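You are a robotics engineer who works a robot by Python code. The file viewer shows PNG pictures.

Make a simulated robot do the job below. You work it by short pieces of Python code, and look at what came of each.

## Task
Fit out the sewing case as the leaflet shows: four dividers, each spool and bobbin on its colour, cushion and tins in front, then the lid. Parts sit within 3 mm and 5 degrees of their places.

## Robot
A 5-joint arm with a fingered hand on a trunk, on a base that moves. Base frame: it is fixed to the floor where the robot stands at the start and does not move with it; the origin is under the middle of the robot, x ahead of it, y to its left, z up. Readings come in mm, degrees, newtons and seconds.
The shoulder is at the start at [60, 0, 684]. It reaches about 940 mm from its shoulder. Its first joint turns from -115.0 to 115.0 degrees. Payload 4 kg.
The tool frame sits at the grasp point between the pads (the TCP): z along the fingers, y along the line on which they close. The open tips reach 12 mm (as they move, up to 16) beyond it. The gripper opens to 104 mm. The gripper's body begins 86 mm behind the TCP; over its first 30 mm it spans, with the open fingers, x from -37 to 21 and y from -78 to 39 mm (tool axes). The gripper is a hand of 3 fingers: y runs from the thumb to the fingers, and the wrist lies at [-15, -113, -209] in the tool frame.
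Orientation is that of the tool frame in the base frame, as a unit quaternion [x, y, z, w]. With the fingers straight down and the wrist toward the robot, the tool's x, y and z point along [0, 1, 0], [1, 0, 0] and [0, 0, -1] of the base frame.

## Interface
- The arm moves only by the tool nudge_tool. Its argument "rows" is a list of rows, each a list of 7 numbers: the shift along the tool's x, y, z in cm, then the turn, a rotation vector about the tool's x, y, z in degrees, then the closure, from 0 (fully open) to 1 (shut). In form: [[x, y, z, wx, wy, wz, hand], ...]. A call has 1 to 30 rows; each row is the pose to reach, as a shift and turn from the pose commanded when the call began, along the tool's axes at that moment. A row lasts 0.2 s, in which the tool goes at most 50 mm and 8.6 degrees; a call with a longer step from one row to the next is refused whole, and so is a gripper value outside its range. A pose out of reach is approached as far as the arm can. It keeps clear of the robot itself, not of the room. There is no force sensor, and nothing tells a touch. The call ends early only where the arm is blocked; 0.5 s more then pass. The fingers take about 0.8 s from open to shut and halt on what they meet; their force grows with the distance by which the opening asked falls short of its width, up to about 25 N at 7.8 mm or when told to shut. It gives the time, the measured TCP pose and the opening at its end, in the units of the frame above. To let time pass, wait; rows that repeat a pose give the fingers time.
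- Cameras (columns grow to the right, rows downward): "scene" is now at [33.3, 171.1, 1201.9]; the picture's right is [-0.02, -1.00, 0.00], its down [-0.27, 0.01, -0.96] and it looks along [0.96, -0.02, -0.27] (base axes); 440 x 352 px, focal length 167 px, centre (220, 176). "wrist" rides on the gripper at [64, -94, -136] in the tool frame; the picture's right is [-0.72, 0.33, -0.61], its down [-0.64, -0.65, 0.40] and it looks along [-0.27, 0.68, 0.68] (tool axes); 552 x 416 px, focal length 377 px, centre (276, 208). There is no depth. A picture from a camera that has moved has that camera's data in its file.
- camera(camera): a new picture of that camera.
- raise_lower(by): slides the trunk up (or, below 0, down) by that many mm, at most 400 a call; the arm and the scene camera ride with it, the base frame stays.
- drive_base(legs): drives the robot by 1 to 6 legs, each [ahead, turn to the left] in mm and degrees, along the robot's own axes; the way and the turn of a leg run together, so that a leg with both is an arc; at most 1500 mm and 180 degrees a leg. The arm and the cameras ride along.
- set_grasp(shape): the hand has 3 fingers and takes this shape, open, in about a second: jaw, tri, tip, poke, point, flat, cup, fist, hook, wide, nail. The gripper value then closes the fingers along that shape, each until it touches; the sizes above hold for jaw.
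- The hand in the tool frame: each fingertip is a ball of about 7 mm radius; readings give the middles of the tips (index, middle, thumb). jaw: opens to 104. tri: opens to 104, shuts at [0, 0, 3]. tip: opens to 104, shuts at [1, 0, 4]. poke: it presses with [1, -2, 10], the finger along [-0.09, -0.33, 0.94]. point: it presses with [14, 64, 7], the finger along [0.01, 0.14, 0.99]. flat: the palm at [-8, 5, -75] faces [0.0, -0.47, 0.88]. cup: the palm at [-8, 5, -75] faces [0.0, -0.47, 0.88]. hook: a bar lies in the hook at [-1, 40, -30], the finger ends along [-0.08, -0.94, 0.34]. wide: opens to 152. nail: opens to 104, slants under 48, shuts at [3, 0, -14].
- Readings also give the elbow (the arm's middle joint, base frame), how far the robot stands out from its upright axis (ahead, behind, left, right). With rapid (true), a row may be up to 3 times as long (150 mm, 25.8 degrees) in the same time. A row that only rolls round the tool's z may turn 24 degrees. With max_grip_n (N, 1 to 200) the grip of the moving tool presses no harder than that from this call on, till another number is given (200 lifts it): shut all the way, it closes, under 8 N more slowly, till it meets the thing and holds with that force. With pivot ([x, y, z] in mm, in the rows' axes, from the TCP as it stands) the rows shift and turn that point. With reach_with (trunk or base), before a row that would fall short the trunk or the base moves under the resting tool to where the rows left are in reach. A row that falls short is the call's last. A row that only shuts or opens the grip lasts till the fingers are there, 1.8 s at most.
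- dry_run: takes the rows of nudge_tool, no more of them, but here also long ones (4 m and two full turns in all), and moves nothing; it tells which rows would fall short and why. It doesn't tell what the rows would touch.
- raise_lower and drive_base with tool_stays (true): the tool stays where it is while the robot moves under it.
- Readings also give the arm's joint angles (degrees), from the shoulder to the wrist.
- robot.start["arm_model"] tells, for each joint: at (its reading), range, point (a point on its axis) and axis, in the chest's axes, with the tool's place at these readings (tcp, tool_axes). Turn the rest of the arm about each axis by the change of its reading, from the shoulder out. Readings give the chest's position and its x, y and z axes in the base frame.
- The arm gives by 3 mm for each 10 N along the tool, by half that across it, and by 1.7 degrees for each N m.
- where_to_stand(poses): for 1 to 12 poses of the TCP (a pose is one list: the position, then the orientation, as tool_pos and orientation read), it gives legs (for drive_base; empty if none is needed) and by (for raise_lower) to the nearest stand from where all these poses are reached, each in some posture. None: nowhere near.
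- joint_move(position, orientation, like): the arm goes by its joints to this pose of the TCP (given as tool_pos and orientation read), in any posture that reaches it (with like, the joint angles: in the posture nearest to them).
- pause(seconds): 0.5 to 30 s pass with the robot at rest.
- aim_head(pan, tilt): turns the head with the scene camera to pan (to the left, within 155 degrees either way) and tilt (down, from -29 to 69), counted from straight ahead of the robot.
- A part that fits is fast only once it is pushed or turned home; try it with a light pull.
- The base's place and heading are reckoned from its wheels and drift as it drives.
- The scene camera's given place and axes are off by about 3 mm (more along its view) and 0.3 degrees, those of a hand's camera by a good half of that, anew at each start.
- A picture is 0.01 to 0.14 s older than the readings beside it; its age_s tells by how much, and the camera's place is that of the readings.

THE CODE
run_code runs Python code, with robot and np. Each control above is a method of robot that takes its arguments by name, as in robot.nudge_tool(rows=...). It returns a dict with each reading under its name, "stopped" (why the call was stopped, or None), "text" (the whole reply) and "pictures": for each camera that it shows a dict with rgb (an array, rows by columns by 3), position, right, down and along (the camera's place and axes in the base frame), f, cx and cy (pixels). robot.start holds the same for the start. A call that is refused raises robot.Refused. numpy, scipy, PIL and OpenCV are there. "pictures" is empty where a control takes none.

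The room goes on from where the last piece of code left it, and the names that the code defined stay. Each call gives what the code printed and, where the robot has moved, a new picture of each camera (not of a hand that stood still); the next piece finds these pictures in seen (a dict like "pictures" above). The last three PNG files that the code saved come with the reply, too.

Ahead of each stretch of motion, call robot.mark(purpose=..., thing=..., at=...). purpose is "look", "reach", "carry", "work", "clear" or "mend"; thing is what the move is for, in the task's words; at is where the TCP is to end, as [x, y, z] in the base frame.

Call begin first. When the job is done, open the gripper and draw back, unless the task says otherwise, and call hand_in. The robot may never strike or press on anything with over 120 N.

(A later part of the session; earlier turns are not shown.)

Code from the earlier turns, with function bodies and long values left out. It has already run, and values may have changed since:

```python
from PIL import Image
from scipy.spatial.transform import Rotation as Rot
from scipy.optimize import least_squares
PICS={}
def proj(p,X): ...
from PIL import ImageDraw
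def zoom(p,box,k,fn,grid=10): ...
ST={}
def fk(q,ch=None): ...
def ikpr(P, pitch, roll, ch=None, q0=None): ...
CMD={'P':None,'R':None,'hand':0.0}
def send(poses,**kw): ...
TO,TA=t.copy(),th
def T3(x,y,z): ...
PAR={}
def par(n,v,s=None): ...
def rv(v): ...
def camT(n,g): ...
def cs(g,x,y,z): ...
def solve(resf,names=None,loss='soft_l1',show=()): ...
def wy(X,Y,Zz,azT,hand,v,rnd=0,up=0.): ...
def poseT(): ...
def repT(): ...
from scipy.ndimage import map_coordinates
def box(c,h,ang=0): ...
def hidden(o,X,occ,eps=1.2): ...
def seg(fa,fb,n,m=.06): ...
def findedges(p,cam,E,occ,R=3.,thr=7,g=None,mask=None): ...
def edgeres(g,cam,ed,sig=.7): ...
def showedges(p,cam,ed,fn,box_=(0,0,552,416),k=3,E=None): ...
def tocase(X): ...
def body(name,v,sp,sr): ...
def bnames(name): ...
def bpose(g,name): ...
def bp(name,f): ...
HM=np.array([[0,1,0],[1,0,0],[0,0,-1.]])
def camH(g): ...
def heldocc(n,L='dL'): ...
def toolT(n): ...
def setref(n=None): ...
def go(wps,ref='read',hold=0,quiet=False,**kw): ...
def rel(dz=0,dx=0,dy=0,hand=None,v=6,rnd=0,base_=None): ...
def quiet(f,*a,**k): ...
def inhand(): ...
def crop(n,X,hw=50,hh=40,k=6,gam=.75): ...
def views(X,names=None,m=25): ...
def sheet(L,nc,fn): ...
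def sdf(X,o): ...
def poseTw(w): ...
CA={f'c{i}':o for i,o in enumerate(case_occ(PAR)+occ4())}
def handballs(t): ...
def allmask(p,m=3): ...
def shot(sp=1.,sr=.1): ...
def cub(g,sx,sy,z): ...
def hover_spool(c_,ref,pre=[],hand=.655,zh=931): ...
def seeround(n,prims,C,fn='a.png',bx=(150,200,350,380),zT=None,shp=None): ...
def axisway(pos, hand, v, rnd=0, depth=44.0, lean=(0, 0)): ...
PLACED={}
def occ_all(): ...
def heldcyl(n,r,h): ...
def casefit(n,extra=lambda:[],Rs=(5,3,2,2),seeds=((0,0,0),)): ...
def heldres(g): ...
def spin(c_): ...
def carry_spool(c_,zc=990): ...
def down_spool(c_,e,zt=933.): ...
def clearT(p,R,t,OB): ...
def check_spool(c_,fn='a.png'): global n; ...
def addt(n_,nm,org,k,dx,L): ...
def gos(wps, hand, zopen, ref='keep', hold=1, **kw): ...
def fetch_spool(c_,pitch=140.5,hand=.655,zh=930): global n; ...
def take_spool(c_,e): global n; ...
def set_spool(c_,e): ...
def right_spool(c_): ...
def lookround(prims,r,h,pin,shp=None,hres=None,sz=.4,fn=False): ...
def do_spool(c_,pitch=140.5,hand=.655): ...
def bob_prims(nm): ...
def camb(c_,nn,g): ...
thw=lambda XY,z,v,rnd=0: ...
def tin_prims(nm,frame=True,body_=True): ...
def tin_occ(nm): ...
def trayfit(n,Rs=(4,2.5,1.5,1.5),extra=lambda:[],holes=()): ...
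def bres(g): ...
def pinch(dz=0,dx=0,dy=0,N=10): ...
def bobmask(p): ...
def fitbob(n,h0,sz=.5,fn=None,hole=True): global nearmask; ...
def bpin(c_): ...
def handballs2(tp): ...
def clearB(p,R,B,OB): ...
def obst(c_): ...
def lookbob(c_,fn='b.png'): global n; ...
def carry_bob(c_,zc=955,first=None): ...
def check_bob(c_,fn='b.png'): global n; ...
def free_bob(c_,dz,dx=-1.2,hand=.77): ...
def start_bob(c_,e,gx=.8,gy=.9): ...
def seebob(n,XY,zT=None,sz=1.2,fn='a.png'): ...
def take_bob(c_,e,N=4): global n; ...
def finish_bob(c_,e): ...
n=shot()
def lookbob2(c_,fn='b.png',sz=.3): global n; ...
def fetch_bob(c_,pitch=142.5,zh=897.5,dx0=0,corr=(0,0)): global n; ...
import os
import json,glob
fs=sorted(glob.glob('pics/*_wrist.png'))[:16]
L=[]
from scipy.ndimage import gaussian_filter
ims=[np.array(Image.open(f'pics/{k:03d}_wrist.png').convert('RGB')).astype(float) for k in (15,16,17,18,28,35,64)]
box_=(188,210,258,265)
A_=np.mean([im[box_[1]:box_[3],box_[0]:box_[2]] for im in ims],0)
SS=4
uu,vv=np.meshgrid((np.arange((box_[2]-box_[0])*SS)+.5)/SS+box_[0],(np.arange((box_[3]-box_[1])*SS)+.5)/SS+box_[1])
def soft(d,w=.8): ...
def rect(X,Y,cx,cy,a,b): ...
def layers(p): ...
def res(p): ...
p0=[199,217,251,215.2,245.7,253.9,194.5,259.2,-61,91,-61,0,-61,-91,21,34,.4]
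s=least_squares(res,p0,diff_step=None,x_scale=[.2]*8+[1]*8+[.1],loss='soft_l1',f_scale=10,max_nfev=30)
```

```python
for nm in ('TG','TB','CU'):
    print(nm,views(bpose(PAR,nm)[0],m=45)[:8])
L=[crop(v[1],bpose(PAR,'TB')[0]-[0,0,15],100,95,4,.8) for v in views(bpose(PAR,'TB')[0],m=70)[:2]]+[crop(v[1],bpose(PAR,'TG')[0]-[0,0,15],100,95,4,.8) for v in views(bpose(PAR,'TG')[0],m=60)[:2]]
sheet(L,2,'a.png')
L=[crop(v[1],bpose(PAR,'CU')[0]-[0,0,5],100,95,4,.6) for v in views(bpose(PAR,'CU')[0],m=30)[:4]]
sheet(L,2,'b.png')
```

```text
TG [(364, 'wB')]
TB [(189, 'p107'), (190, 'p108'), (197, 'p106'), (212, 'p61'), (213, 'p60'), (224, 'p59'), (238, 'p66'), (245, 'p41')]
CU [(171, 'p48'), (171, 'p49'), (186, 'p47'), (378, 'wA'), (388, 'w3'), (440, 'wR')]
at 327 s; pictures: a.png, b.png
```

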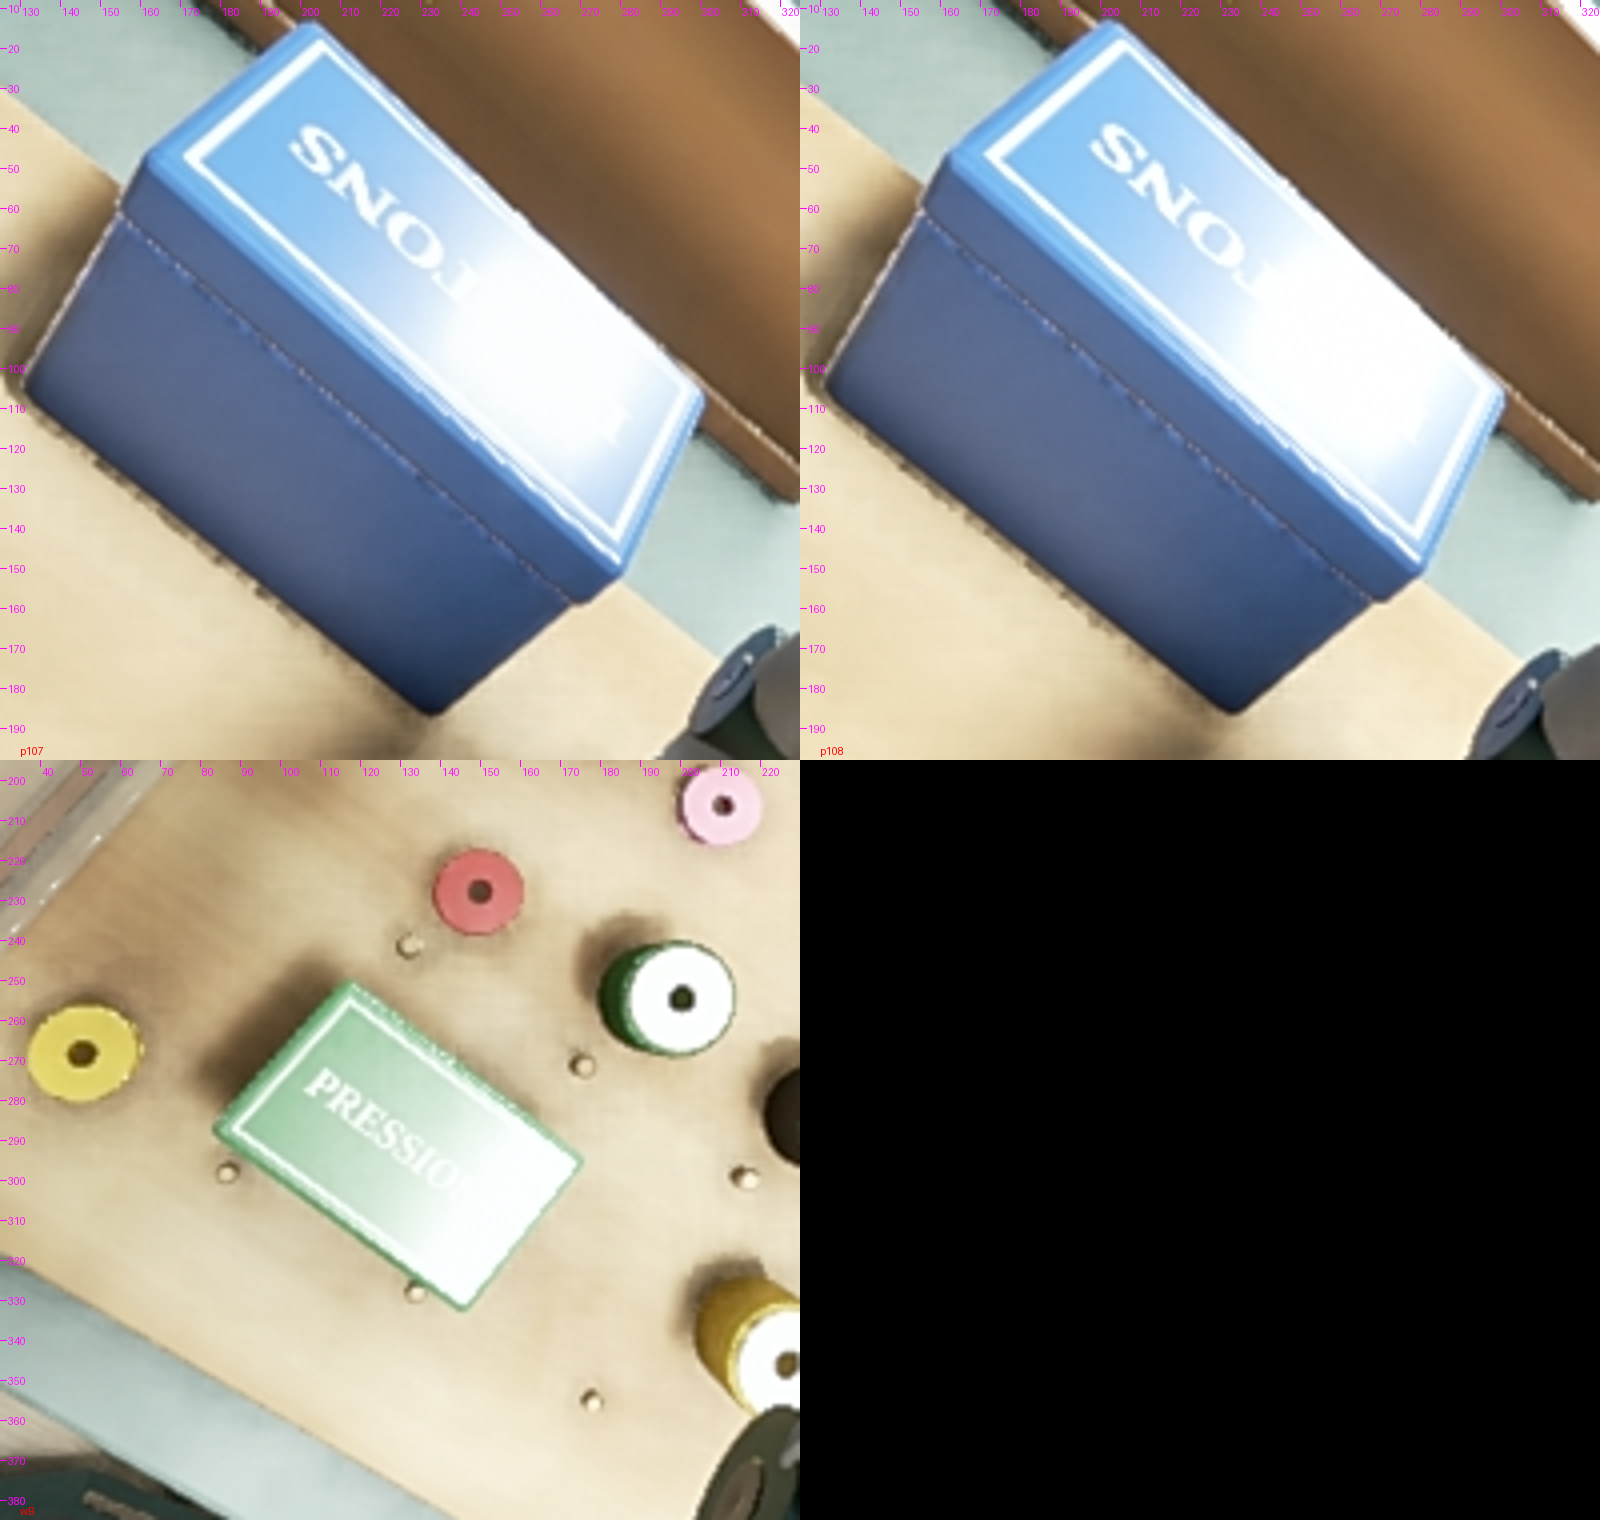

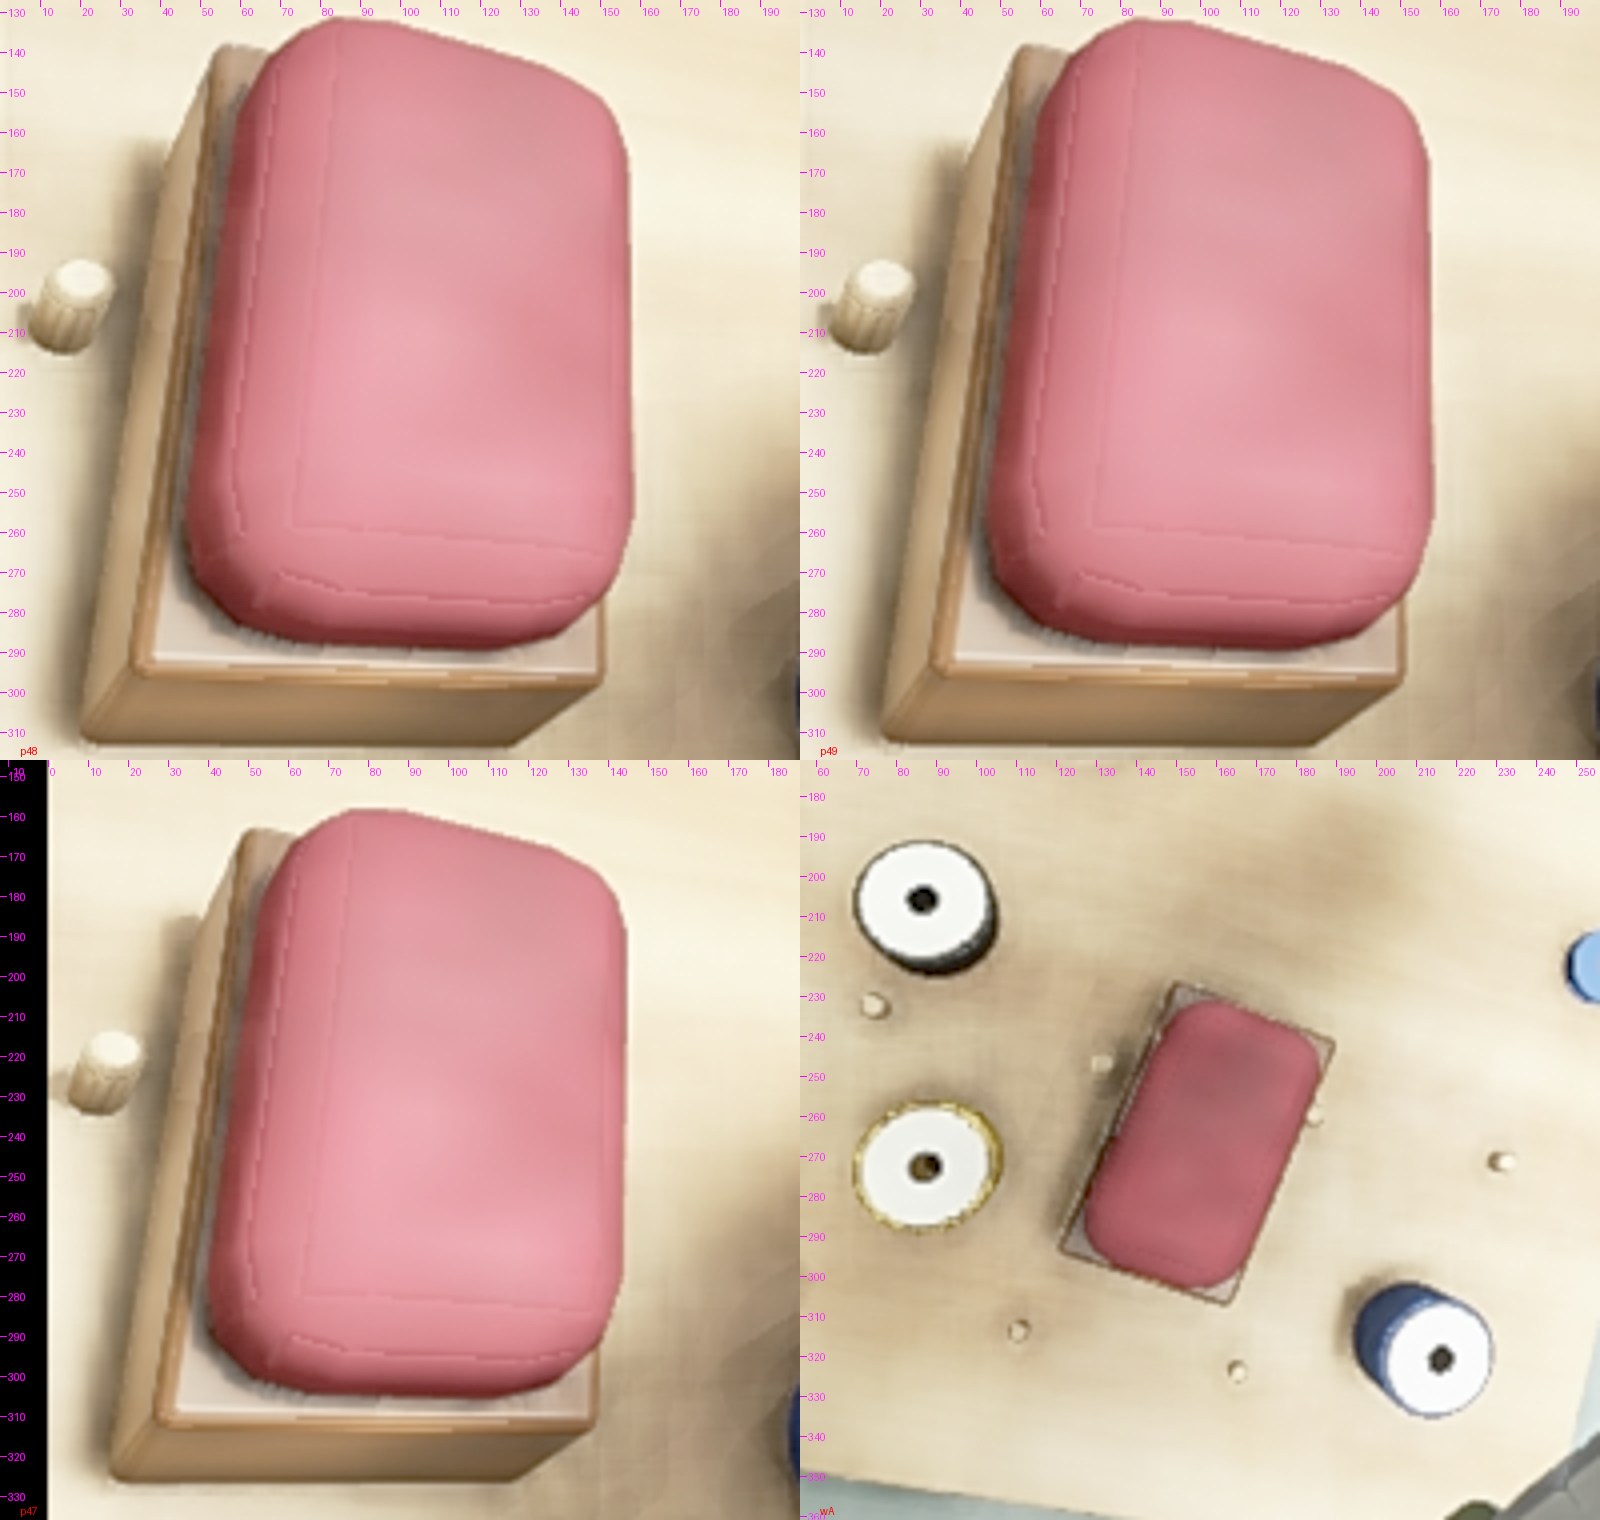

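```python
CELL={'TG':(-61.1,-91.),'TB':(-61.1,0.),'CU':(-61.1,91.)}
def tinpts(W=19.6,L=32.6,Hh=41.3):
    P=[]
    for z in np.linspace(-Hh,0,15):
        w,l=(W,L) if z<-10 else (20.3,33.6)
        for x in np.linspace(-w,w,5): P+=[(x,l,z),(x,-l,z)]
        for y in np.linspace(-l,l,7): P+=[(w,y,z),(-w,y,z)]
    return np.array(P)
def tinpose(nm,th,d,dx=0,dy=0):
    # tin tipped back by th about its back bottom edge, that edge d over the floor
    M=rv([0,0,PAR['ca']])@rv([0,th,0]); E=cs(PAR,CELL[nm][0]+19.5+dx,CELL[nm][1]+dy,PAR['zf']+d); return E-M@np.array([19.5,0,-41.3]),M
OB=dict(CA); OB.update(PLACED)
for dep in (3,4):
  for htilt in (0,2):
    for th in (11,13,15,17):
        row=[]
        for d in (6,8,10,12):
            o,M=tinpose('TG',th,d); Mh=rv([0,htilt,0]); oh=np.array([.2,-2,-3.4+dep]); RH=M@Mh.T; p=o-RH@oh; R=RH@HM
            X=o+tinpts()@M.T; ct=min(sdf(X,ob).min() for ob in OB.values())
            B=handballs(29.7); Bc=handballs(27.3)
            row.append('d%d tin %.1f fing %.1f thumb %.1f/%.1f'%(d,ct,clearB(p,R,Bc[:20],OB)[0][0],clearB(p,R,Bc[20:],OB)[0][0],clearB(p,R,B[20:],OB)[0][0]))
        print(dep,htilt,th,' | '.join(row))
```

```text
3 0 11 d6 tin 3.4 fing 0.8 thumb 1.0/-0.7 | d8 tin 3.8 fing 2.8 thumb 2.0/-0.1 | d10 tin 4.3 fing 4.8 thumb 2.4/0.3 | d12 tin 4.5 fing 6.8 thumb 3.1/1.2
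3 0 13 d6 tin 2.4 fing 0.4 thumb 3.3/1.5 | d8 tin 2.9 fing 2.4 thumb 4.0/1.8 | d10 tin 3.5 fing 4.4 thumb 4.4/2.4 | d12 tin 3.7 fing 6.3 thumb 5.1/3.4
3 0 15 d6 tin 1.4 fing 0.3 thumb 5.6/3.4 | d8 tin 2.0 fing 2.1 thumb 5.9/3.8 | d10 tin 2.7 fing 4.1 thumb 6.4/4.5 | d12 tin 2.9 fing 6.0 thumb 7.2/5.6
3 0 17 d6 tin 0.5 fing 0.3 thumb 7.5/5.3 | d8 tin 1.1 fing 2.0 thumb 7.9/5.9 | d10 tin 1.9 fing 3.8 thumb 8.5/6.7 | d12 tin 2.1 fing 5.7 thumb 9.4/7.8
3 2 11 d6 tin 3.4 fing 1.7 thumb 0.4/-1.6 | d8 tin 3.8 fing 3.7 thumb 1.2/-0.4 | d10 tin 4.3 fing 5.7 thumb 2.2/-0.1 | d12 tin 4.5 fing 7.7 thumb 2.6/0.6
3 2 13 d6 tin 2.4 fing 1.4 thumb 2.6/0.8 | d8 tin 2.9 fing 3.3 thumb 3.5/1.4 | d10 tin 3.5 fing 5.3 thumb 4.0/1.9 | d12 tin 3.7 fing 7.3 thumb 4.6/2.7
3 2 15 d6 tin 1.4 fing 1.2 thumb 4.8/3.1 | d8 tin 2.0 fing 3.1 thumb 5.6/3.4 | d10 tin 2.7 fing 5.0 thumb 6.0/4.0 | d12 tin 2.9 fing 6.9 thumb 6.7/4.9
3 2 17 d6 tin 0.5 fing 1.2 thumb 7.1/4.9 | d8 tin 1.1 fing 3.0 thumb 7.5/5.4 | d10 tin 1.9 fing 4.8 thumb 8.0/6.1 | d12 tin 2.1 fing 6.7 thumb 8.8/7.0
4 0 11 d6 tin 3.4 fing -0.2 thumb 0.5/-1.4 | d8 tin 3.8 fing 1.8 thumb 1.3/-0.4 | d10 tin 4.3 fing 3.8 thumb 2.1/-0.2 | d12 tin 4.5 fing 5.8 thumb 2.5/0.5
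4 0 13 d6 tin 2.4 fing -0.6 thumb 2.7/0.9 | d8 tin 2.9 fing 1.4 thumb 3.6/1.4 | d10 tin 3.5 fing 3.4 thumb 3.9/1.8 | d12 tin 3.7 fing 5.4 thumb 4.5/2.7
4 0 15 d6 tin 1.4 fing -0.7 thumb 4.9/3.0 | d8 tin 2.0 fing 1.1 thumb 5.5/3.3 | d10 tin 2.7 fing 3.1 thumb 5.9/3.9 | d12 tin 2.9 fing 5.0 thumb 6.6/4.8
4 0 17 d6 tin 0.5 fing -0.6 thumb 7.1/4.9 | d8 tin 1.1 fing 1.0 thumb 7.4/5.3 | d10 tin 1.9 fing 2.9 thumb 7.9/6.0 | d12 tin 2.1 fing 4.7 thumb 8.7/7.0
4 2 11 d6 tin 3.4 fing 0.7 thumb -0.0/-2.1 | d8 tin 3.8 fing 2.7 thumb 0.6/-1.2 | d10 tin 4.3 fing 4.7 thumb 1.7/-0.4 | d12 tin 4.5 fing 6.7 thumb 2.2/0.1
4 2 13 d6 tin 2.4 fing 0.4 thumb 2.1/0.1 | d8 tin 2.9 fing 2.3 thumb 2.9/1.2 | d10 tin 3.5 fing 4.3 thumb 3.7/1.4 | d12 tin 3.7 fing 6.3 thumb 4.1/2.1
4 2 15 d6 tin 1.4 fing 0.2 thumb 4.3/2.4 | d8 tin 2.0 fing 2.1 thumb 5.1/3.0 | d10 tin 2.7 fing 4.0 thumb 5.5/3.4 | d12 tin 2.9 fing 5.9 thumb 6.1/4.2
4 2 17 d6 tin 0.5 fing 0.3 thumb 6.5/4.6 | d8 tin 1.1 fing 2.0 thumb 7.0/4.9 | d10 tin 1.9 fing 3.8 thumb 7.5/5.5 | d12 tin 2.1 fing 5.7 thumb 8.1/6.3
at 327 s; pictures: none, as the robot has not moved
```

```python
par('tsD',11.,1.5); par('tsW',20.2,.5); par('tsL',33.4,.5)
def tin_prims2(nm):
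    E=tin_prims(nm); S=lambda f1,f2,k,m=.1:seg(bp(nm,f1),bp(nm,f2),k,m)
    return E
def fittin(n,h0,sp=(2,2,1),sr=(2,2,2),seeds=((0,0),),fn=None,bx=(130,170,400,400),k=3):
    cam=camH(PAR); best=None; mk=allmask(PICS[n],2)
    for sd in seeds:
        body('H',h0,sp,sr); PAR['Hx']+=sd[0]; PAR['Hy']+=sd[1]
        for R_,E in ((5,'b'),(3,'b'),(1.5,'a'),(1.2,'a'),(1.2,'a')):
            Ep=tin_prims('H')
            ed=findedges(PICS[n],cam,Ep if E=='a' else {k_:v for k_,v in Ep.items() if k_[1]=='b'},tin_occ('H'),R_,thr=6,mask=mk)
            if E=='b': ed+=ridges(PICS[n],cam,'H',R_+1,mk)
            SD=quiet(solve,lambda g:edgeres(g,cam,ed,.5),bnames('H'))
        r_=edgeres(PAR,cam,ed,.5); sc=(np.abs(r_)<1).sum()
        if best is None or sc>best[0]: best=(sc,inhand(),ed,len(r_),SD)
    PAR.update(zip(bnames('H'),best[1])); print('tin fit',best[0],'of',best[3],inhand(),'sd',np.array([best[4][k_] for k_ in bnames('H')]))
    if fn: showedges(PICS[n],cam,best[2],fn,bx,k)
    return best[2]
def ridges(p,cam,nm,R,mk,occ=()):
    # the middles of the white frame lines on a tin's lid
    S=lambda f1,f2,k,m=.1:seg(bp(nm,f1),bp(nm,f2),k,m); E={}
    for s in (1,-1):
        E[f'rl{s}']=S(lambda g,s=s:(s*g['tfW'],-g['tfL'],0),lambda g,s=s:(s*g['tfW'],g['tfL'],0),12)
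        E[f'rs{s}']=S(lambda g,s=s:(-g['tfW'],s*g['tfL'],0),lambda g,s=s:(g['tfW'],s*g['tfL'],0),7)
    img=p['rgb'].astype(float)[...,0]; out=[]; ts=np.arange(-R-3,R+3.01,.25)
    for name,f in E.items():
        X,Tn=f(PAR,cam); uv=proj(cam,X); d=proj(cam,X+.1*Tn)-uv; d/=np.linalg.norm(d,axis=1)[:,None]; nr=np.c_[-d[:,1],d[:,0]]
        ok=(uv[:,0]>R+4)&(uv[:,0]<547-R)&(uv[:,1]>R+4)&(uv[:,1]<411-R)
        ok&=mk[np.clip(uv[:,1],0,415).astype(int),np.clip(uv[:,0],0,551).astype(int)]==0
        if len(occ): ok&=~hidden(cam['position'],X,occ)
        idx=[];Q=[]
        for i in np.nonzero(ok)[0]:
            Sx=uv[i]+ts[:,None,None]*nr[i]+np.array([-1.2,0,1.2])[None,:,None]*d[i]-.5
            pr=map_coordinates(img,[Sx[...,1],Sx[...,0]],order=1,mode='nearest').mean(1)
            rd=pr[12:-12]-np.maximum(pr[:-24],pr[24:]); j=rd.argmax()
            if rd[j]>15 and 0<j<len(rd)-1:
                w=np.clip(rd-.5*rd[j],0,None)*(np.abs(np.arange(len(rd))-j)<8); idx.append(i); Q.append(uv[i]+nr[i]*(w@ts[12:-12]/w.sum()))
        if idx: out.append((name,f,np.array(idx),np.array(Q),nr[idx]))
    return out
OFT=np.array([.4,-1.2,-.2])   # where the middle of the tin's top is to lie in the hand
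def overtin(nm,z,az,hand,v,rnd=0,up=0.,corr=(0,0)):
    o=np.array([PAR[nm+'x']+corr[0],PAR[nm+'y']+corr[1]])-(rv([0,0,az])@OFT)[:2]; return wy(o[0],o[1],z,az,hand,v,rnd,up)
def seetin(n,nm,zT=None,sz=1.2,fn='a.png',seeds=((0,0),(3,0),(-3,0),(0,3),(0,-3))):
    p,R=poseT(); RH=R@HM.T; p[2]=(p[2]+CMD['P'][2])/2-.3 if zT is None else zT
    o,M=bpose(PAR,nm); v=RH.T@(o-p); Mh=RH.T@M; c=np.degrees(np.arctan2(Mh[1,0],Mh[0,0])); ab=np.degrees(Rot.from_matrix(rv([0,0,-c])@Mh).as_rotvec())
    fittin(n,[*v,ab[0],ab[1],c],(3,3,sz),(.4,.4,2),seeds,fn); return RH@(inhand()[:3]-OFT)
w=overtin('TG',927,-4.3,.49,20); print(w,poseTw(w)[2])
robot.mark(purpose='reach',thing='green tin',at=T3(PAR['TGx'],PAR['TGy'],910).tolist())
setref(n)
gos([rel(3,v=5,rnd=1),rel(15,v=14),rel(968-CMD['P'][2],v=28,rnd=25),overtin('TG',962,-4.3,.49,45,30),w],.49,940)
repT(); n=shot(); e=seetin(n,'TG'); print('to go',e)
```

```text
(array([613.23,  55.3 , 927.  ]), np.float64(142.93680578350845), np.float64(-3.849132666634694), 0.49, 20, 0) [  9.47   9.64 139.39  -6.09  -3.85]
t 330.4 P [614.6  52.2 926.1] err [ 1.37 -3.1  -0.9 ] rot err [-0.43  0.16  0.41] w 51.5 q [  9.7  10.2 138.7  -5.9  -4.6] chest [141.4, 148.6, 1093.2] base [143.8, 148.9, -4.3]
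  T: [  87.14 -396.35  926.1 ] closing az -3.89 up -0.07 tilt -2.77 w 51.5
tin fit 50 of 51 [ -0.36   1.33 -16.63   3.35  -0.2    0.92] sd [0.16 0.09 0.26 0.16 0.16 0.18]
to go [ -0.66   1.78 -16.53]
at 330 s; pictures: scene, wrist, a.png
```

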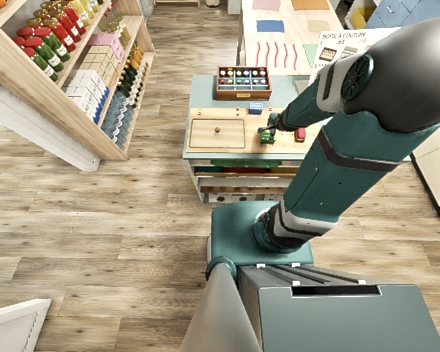

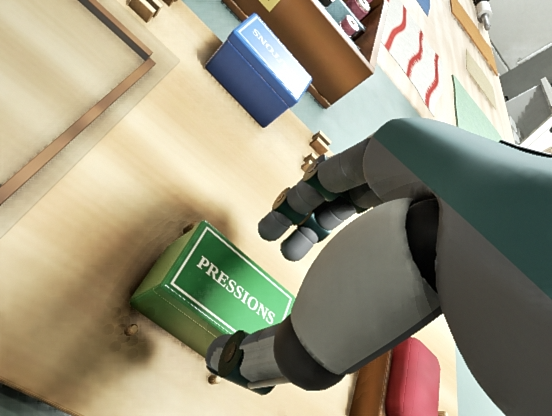

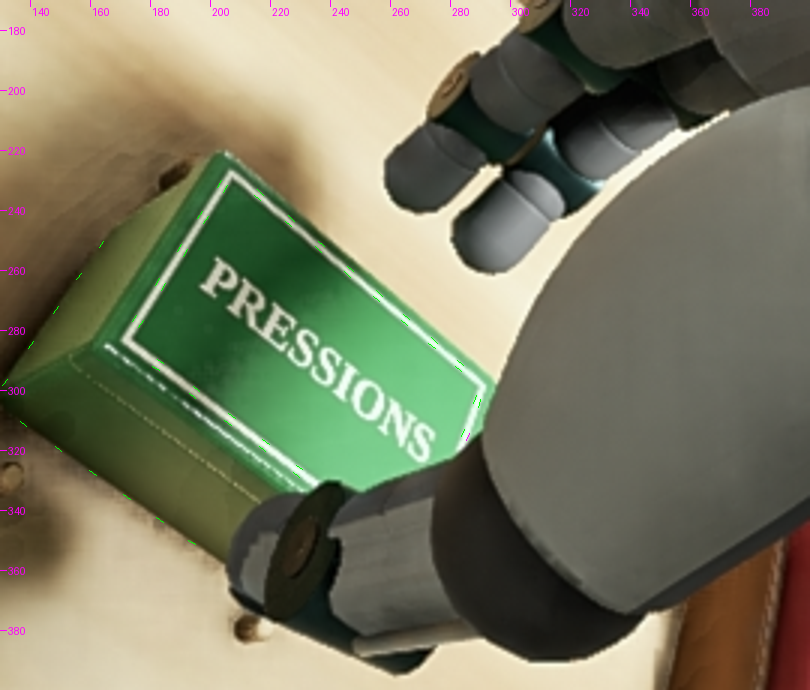

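```python
zT=PAR['TGz']-OFT[2]
go([rel(-3,dx=e[0]*.7,dy=e[1]*.6,v=6,rnd=1),rel(e[2]-.1,dx=e[0]*.7,dy=e[1]*.6,v=7)],ref='keep',hold=1); repT()
n=shot(); e2=seetin(n,'TG',zT,1.,'b.png',((0,0),)); print('left',e2,ST['fingertips'])
assert np.hypot(*e2[:2])<2.5 and abs(e2[2])<1.2
h0=inhand(); pinch(N=8); n=shot(); fittin(n,h0,(2,2,.7),(1.5,1.5,2),fn='a.png')
```

```text
t 331.6 P [616.6  52.5 909.7] err [ 3.7  -3.91 -0.67] rot err [-0.43  0.16  0.27] w 51.5 q [  9.6  13.  138.9  -8.9  -4.6] chest [141.3, 148.6, 1093.2] base [143.8, 148.9, -4.3]
  T: [  89.1  -395.83  909.7 ] closing az -3.89 up -0.07 tilt -2.77 w 51.5
tin fit 43 of 43 [-0.98  0.3  -0.79  3.37 -0.2   0.94] sd [0.21 0.09 0.32 0.16 0.16 0.22]
left [-1.27  1.56 -0.66] [[5.8, 32.8, 4.2], [-10.9, 32.5, 3.2], [-0.9, -35.4, 2.9]]
332.7 39.2 [[5.5, 25.9, 3.9], [-11.2, 26.1, 4.6], [-0.2, -27.2, 3.0]]
tin fit 33 of 33 [ 0.22  0.31 -0.62  3.51  0.56  1.04] sd [0.23 0.11 0.39 0.18 0.19 0.23]
at 333 s; pictures: scene, wrist, b.png, a.png
```

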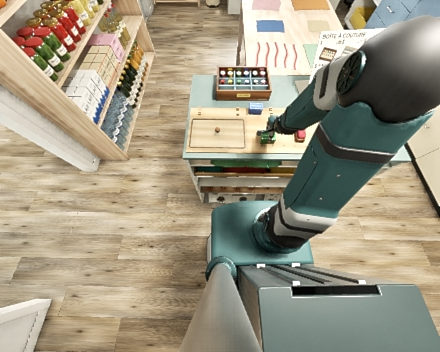

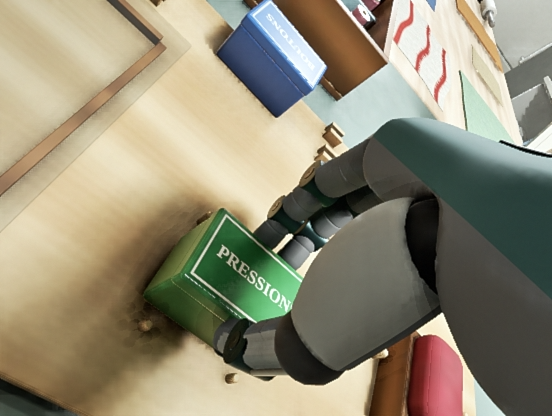

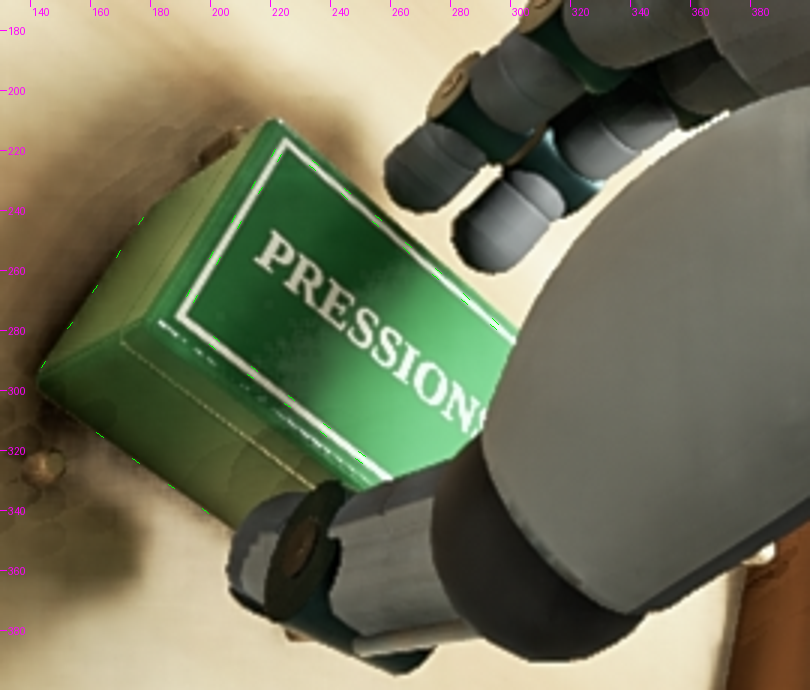

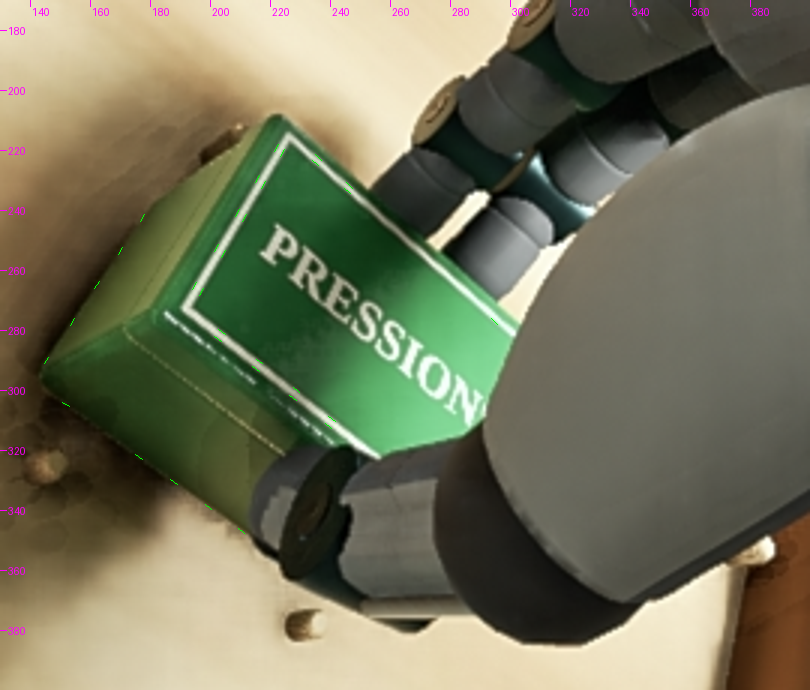

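```python
EDG=np.array([19.5,0,-41.3])
def tinway(nm,th,d,hand=1,v=10,rnd=0,dx=0,dy=0,wyaw=.6,dyaw=0):
    o,M=tinpose(nm,th,d,dx,dy); Eb=T3(*(o+M@EDG)); Md=rv([0,0,TA+dyaw])@M
    oh,Mh=bpose(PAR,'H'); et=HM.T@(oh+Mh@EDG); Mt=HM.T@Mh
    q0,_=ikpr(T3(*o),143+th,0)
    def f(q):
        p,R=fk(q); r=Rot.from_matrix(R@Mt@Md.T).as_rotvec(); r=rv([0,0,-TA])@r; return np.r_[10*(p+R@et-Eb),100*r*[1,3,wyaw]]
    s=least_squares(f,q0); q=s.x; tinway.err=np.degrees(s.fun[3:]/100/[1,3,wyaw]); tinway.q=q
    if np.linalg.norm(s.fun[:3])>2: raise Exception('no pose')
    return (fk(q)[0],q[1:4].sum(),q[4],hand,v,rnd)
def heldtin(n):
    o,M=heldocc(n); return [box(o-M[:,2]*20.7,(20.6,34,21),M)]
def looktin(nm,fn='b.png'):
    global n
    h0=inhand(); n=shot(); fittin(n,h0,(1,1,.5),(1.5,1.5,1.5),fn=fn); casefit(n,lambda:heldtin(n))
    o,M=heldocc(n); E=o+M@EDG; e=np.r_[tocase(E)-CELL[nm]-[19.5,0],E[2]-PAR['zf']]; p,R=toolT(n); OB=dict(CA); OB.update(PLACED); B=handballs2(ST['fingertips'])
    X=o+tinpts()@M.T
    print('edge off',e,'tip back %.1f side %.2f yaw %.2f'%(np.degrees(np.arcsin(M[0,2])),np.degrees(np.arcsin(M[2,1])),np.degrees(np.arctan2(-M[0,1],M[1,1]))-PAR['ca']),'TCP',p)
    print('room: tin %.1f'%min(sdf(X,ob).min() for ob in OB.values()),'fingers',clearB(p,R,B[:20],OB),'thumb',clearB(p,R,B[20:],OB)); return e
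ONTRAY=['TB']
w=tinway('TG',14,20,v=12); print(w,tinway.err,tinway.q); w1=tinway('TG',14,75,v=40,rnd=22)
robot.mark(purpose='carry',thing='green tin',at=w[0].tolist())
go([rel(16,v=9),rel(992-CMD['P'][2],v=28,rnd=30),w1,w],ref='keep',hold=1); e=looktin('TG')
```

```text
(array([929.83,  30.67, 935.87]), np.float64(156.28732901443908), np.float64(-5.281110304866256), 1, 12, 0) [ 1.53 -0.01  1.75] [ 5.35 64.25 38.37 53.67 -5.28]
t 336.5 P [932.3  30.9 936.4] err [2.47 0.23 0.53] rot err [-0.26  0.13  0.54] w 37.5 q [ 5.2 65.7 35.7 55.1 -5.7] chest [141.6, 148.6, 1093.2] base [143.7, 148.9, -4.3]
tin fit 32 of 32 [ 0.53 -0.24 -0.64  3.91  0.54  1.05] sd [0.2  0.1  0.33 0.18 0.18 0.24]
case 95 of 143 [-1.9   0.67 -1.    0.04 -0.12 -0.22]
edge off [ 0.21  0.63 19.38] tip back 14.2 side 1.82 yaw 1.94 TCP [ 402.8  -381.14  935.33]
room: tin 3.7 fingers [(14.5, 'c31'), (17.0, 'bo_pink')] thumb [(11.0, 'c6'), (36.0, 'c7')]
at 337 s; pictures: scene, wrist, b.png
```

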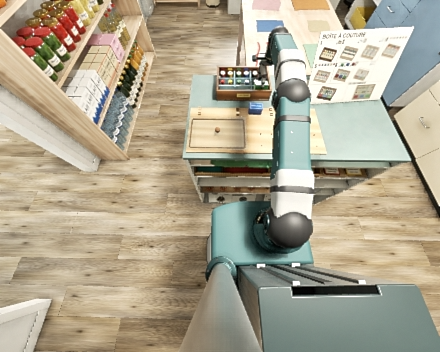

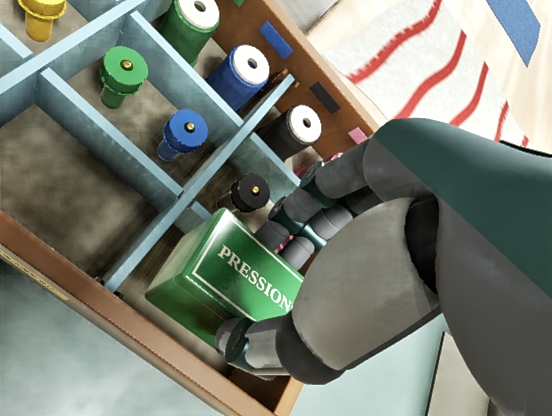

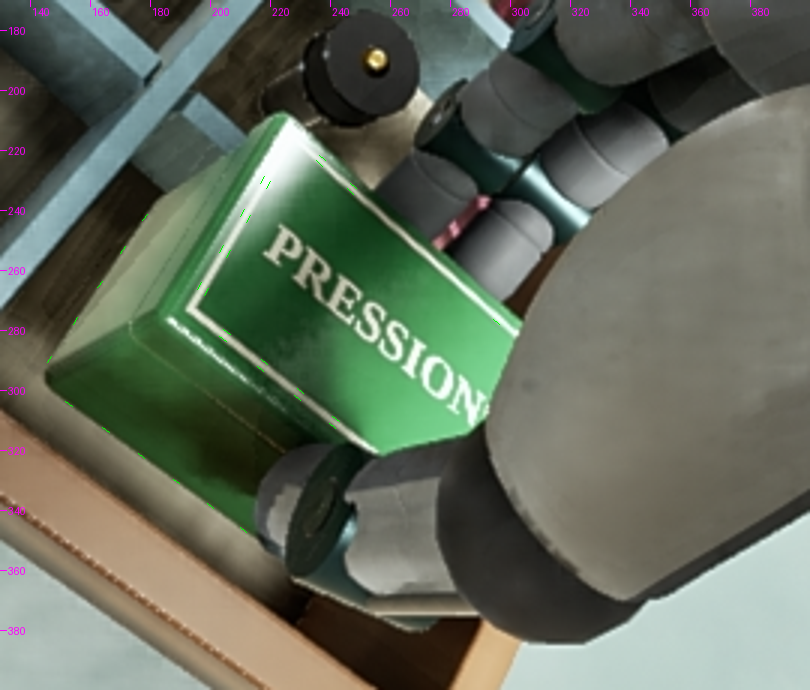

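```python
w=rel(-(e[2]-8),dx=-.6,dy=-.4,v=4); w=(w[0],w[1],w[2]+.5,*w[3:])
go([w],ref='keep',hold=1); e=looktin('TG')
```

```text
t 337.4 P [931.5  29.1 923.9] err [ 2.31 -1.24 -0.59] rot err [-0.2   0.14  0.54] w 37.5 q [ 5.4 66.1 36.8 53.6 -5.4] chest [141.5, 148.5, 1093.2] base [143.8, 148.9, -4.3]
tin fit 33 of 33 [ 0.61 -0.28 -0.77  3.87  0.44  1.03] sd [0.2  0.1  0.34 0.18 0.18 0.24]
case 91 of 132 [-2.49  0.18  0.55  0.05 -0.14 -0.21]
edge off [-0.03 -1.51  7.74] tip back 14.1 side 1.94 yaw 1.50 TCP [ 402.43 -383.27  923.81]
room: tin 1.7 fingers [(3.0, 'c31'), (7.0, 'bo_pink')] thumb [(4.9, 'c6'), (31.9, 'c7')]
at 337 s; pictures: scene, wrist, b.png
```

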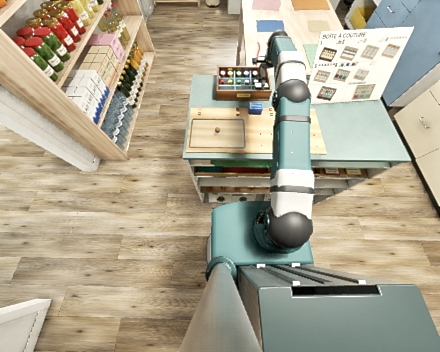

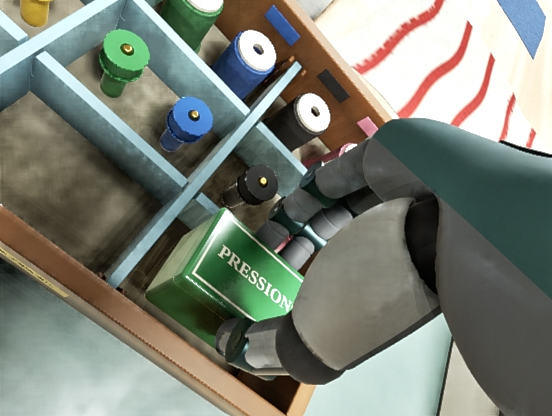

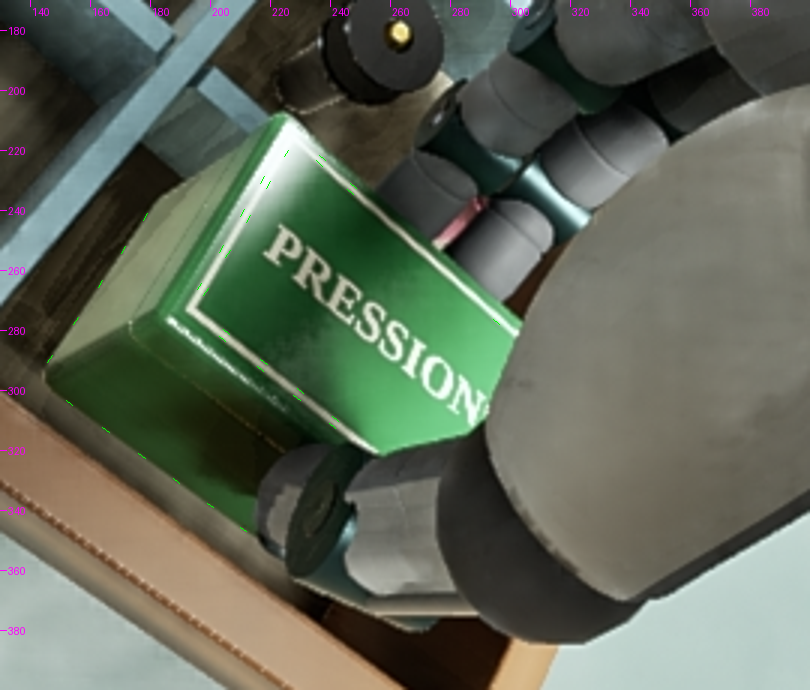

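```python
go([rel(-.5,dx=0,dy=2.0,v=3)],ref='keep',hold=1); e=looktin('TG')
```

```text
t 338.0 P [932.2  32.4 923.2] err [ 2.78  0.07 -0.79] rot err [-0.11  0.23  0.44] w 37.5 q [ 5.2 66.  36.9 53.5 -5.2] chest [141.5, 148.7, 1093.2] base [143.8, 148.9, -4.3]
tin fit 31 of 32 [ 0.64 -0.29 -0.83  3.97  0.45  1.01] sd [0.2  0.1  0.34 0.18 0.18 0.24]
case 92 of 132 [-1.02  0.96  0.64  0.05 -0.16 -0.15]
edge off [0.34 1.11 7.17] tip back 14.0 side 2.11 yaw 1.50 TCP [ 402.73 -380.78  923.29]
room: tin 1.0 fingers [(2.5, 'c31'), (7.1, 'bo_pink')] thumb [(5.1, 'c6'), (34.4, 'c7')]
at 338 s; pictures: scene, wrist, b.png
```

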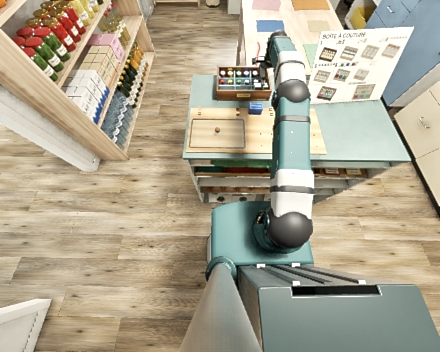

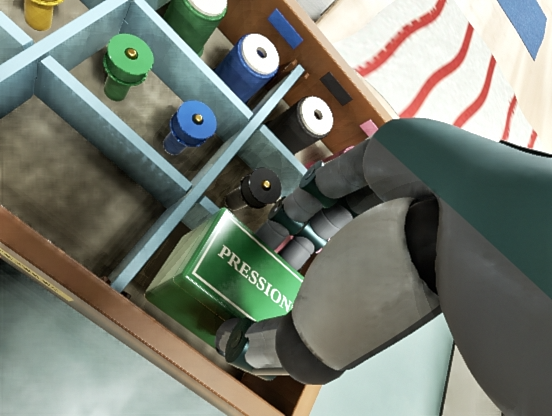

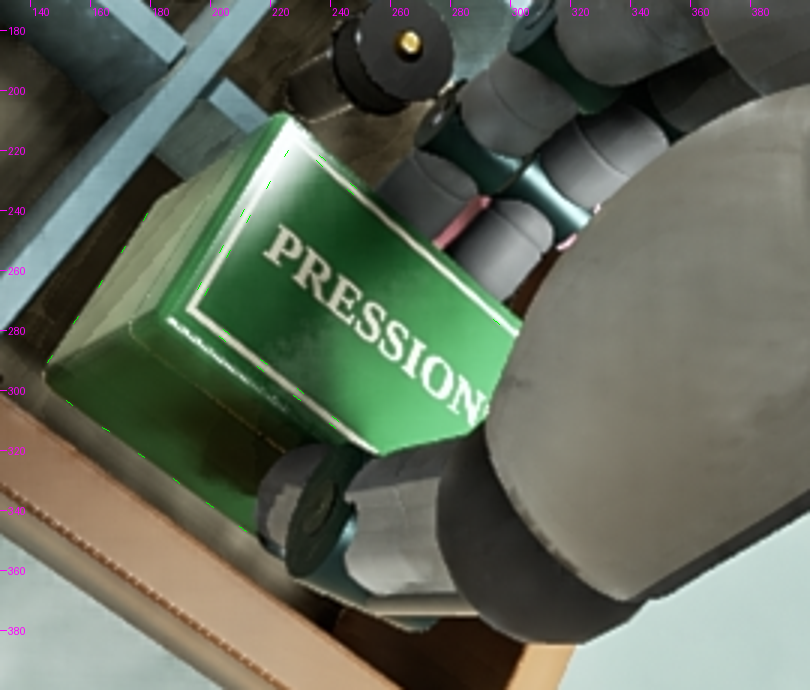

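```python
def checktin(nm,fn='b.png',seeds=((0,0),(3,0),(-3,0),(0,3),(0,-3)),bx=(110,170,380,400)):
    global n
    n=shot(); c0=cs(PAR,*CELL[nm],PAR['zf']+41.2); PLACED[nm]=box(c0-[0,0,20.6],(22,35,21)); casefit(n); del PLACED[nm]
    cam=camT(n,PAR); mk=allmask(PICS[n],2); best=None
    for sd in seeds:
        body(nm,[*c0,0,0,PAR['ca']],(4,4,1),(.5,.5,4)); PAR[nm+'x']+=sd[0]; PAR[nm+'y']+=sd[1]
        for R_,m in ((6,0),(3,0),(1.3,1),(1.2,1)):
            ed=findedges(PICS[n],cam,tin_prims(nm,body_=False),occ_all(),R_,thr=6,mask=mk) if m else ridges(PICS[n],cam,nm,R_+1,mk,occ_all())
            SD=quiet(solve,lambda g:edgeres(g,cam,ed,.5),bnames(nm))
        r_=edgeres(PAR,cam,ed,.5); sc=(np.abs(r_)<1).sum()
        if best is None or sc>best[0]: best=(sc,[PAR[k] for k in bnames(nm)],ed,len(r_),SD)
    PAR.update(zip(bnames(nm),best[1])); o,M=bpose(PAR,nm); PLACED[nm]=box(o-M[:,2]*20.6,(20.2,33.5,20.6),M)
    print(nm,'fit',best[0],'of',best[3],'off',tocase(o)-CELL[nm],'top',o[2],'angles',np.array(best[1][3:]),'sd',np.array([best[4][k] for k in bnames(nm)]))
    showedges(PICS[n],cam,best[2],fn,bx,3)
robot.mark(purpose='clear',thing='green tin',at=CMD['P'].tolist())
send([(CMD['P'].copy(),CMD['R'].copy(),.58)]*3); print(ST['clock'],ST['width'],ST['fingertips']); checktin('TG')
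```

```text
339.3 42.7 [[6.4, 28.1, 3.4], [-11.1, 29.5, 4.4], [-1.4, -28.8, 3.1]]
case 99 of 140 [-1.21  1.11  0.69  0.05 -0.19 -0.2 ]
TG fit 33 of 33 off [ 5.34 -1.26] top 910.6997642486376 angles [-0.02  0.26  1.27] sd [0.21 0.16 0.59 0.46 0.45 0.25]
at 339 s; pictures: scene, wrist, b.png
```

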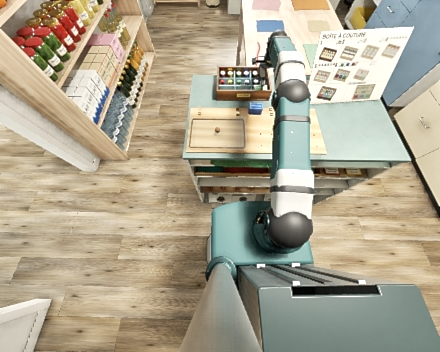

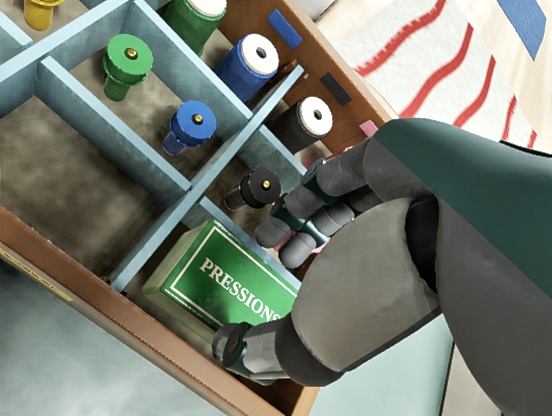

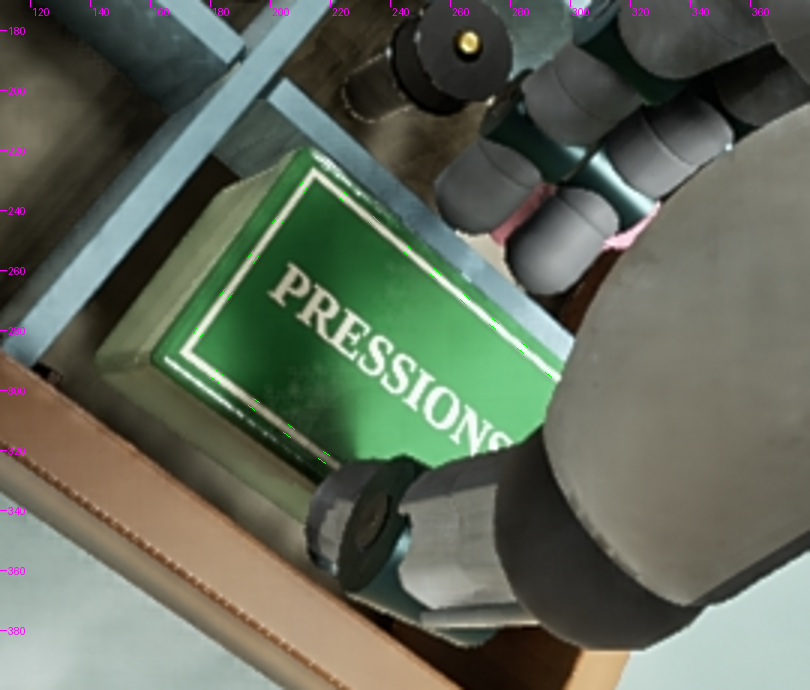

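```python
def tipsT(n,tp=None):
    p,R=toolT(n); X=p+np.array(ST['fingertips'] if tp is None else tp)@R.T; return np.array([[*tocase(x),x[2]] for x in X])
print(tipsT(n)); T1=tipsT(n,[[6,21.7,4],[-11,21.7,4.1],[-.5,-22.3,3]]); print(T1)
dz=912.4-T1[:2,2].min(); dx=min(0,(-61.1+5.34+20.3+7+.3)-T1[:2,0].min()) if False else (-61.1+5.34+20.3+7+.3)-T1[:2,0].min(); print(dx,dz)
p,R=toolT(n); OB=dict(CA); OB.update(PLACED)
for t_ in (29,25,22):
    B=handballs(t_); print(t_,clearB(p+[dx,0,dz],R,B[:20],OB),clearB(p+[dx,0,dz],R,B[20:],OB))
B=handballs(22); print(clearB(p+[dx-5.6,0,dz],R,B[:20],OB),clearB(p+[dx-5.6,0,dz],R,B[20:],OB))
```

```text
[[ -24.43  -84.77  913.62]
 [ -22.88 -102.27  912.92]
 [ -79.52  -93.44  927.37]]
[[ -30.79  -85.29  914.54]
 [ -30.39 -102.28  915.02]
 [ -73.19  -92.44  925.93]]
2.6253971189180767 -2.135082071324632
29 [(2.4, 'c31'), (2.7, 'bo_pink')] [(5.1, 'c6'), (7.3, 'TG')]
25 [(1.2, 'c31'), (3.9, 'TG')] [(6.4, 'TG'), (8.3, 'c6')]
22 [(1.2, 'TG'), (1.5, 'c31')] [(5.7, 'TG'), (10.8, 'c6')]
[(-3.9, 'TG'), (1.6, 'c31')] [(5.4, 'c6'), (5.6, 'TG')]
at 339 s; pictures: none, as the robot has not moved
```

```python
robot.mark(purpose='mend',thing='green tin',at=(CMD['P']+[-3,0,-2]).tolist())
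P0=CMD['P'].copy(); R0=CMD['R'].copy()
send([(P0+[0,0,-.8],R0,.625),(P0+[0,0,-1.5],R0,.665),(P0+[0,0,-2.1],R0,.705),(P0+[0,0,-2.1],R0,.705)]); print(ST['clock'],ST['width'],ST['fingertips']); checktin('TG'); print(tipsT(n))
```

```text
341.0 27.6 [[6.2, 20.6, 3.6], [-11.5, 22.0, 4.2], [-0.2, -20.9, 3.0]]
case 95 of 138 [-1.74  0.65  1.45  0.11 -0.21 -0.37]
TG fit 33 of 33 off [ 0.65 -1.71] top 910.5022677141332 angles [-0.01  0.23  3.58] sd [0.17 0.15 0.53 0.46 0.45 0.21]
[[ -31.66  -84.99  912.67]
 [ -30.   -102.68  912.38]
 [ -71.73  -92.03  923.09]]
at 341 s; pictures: scene, wrist, b.png
```

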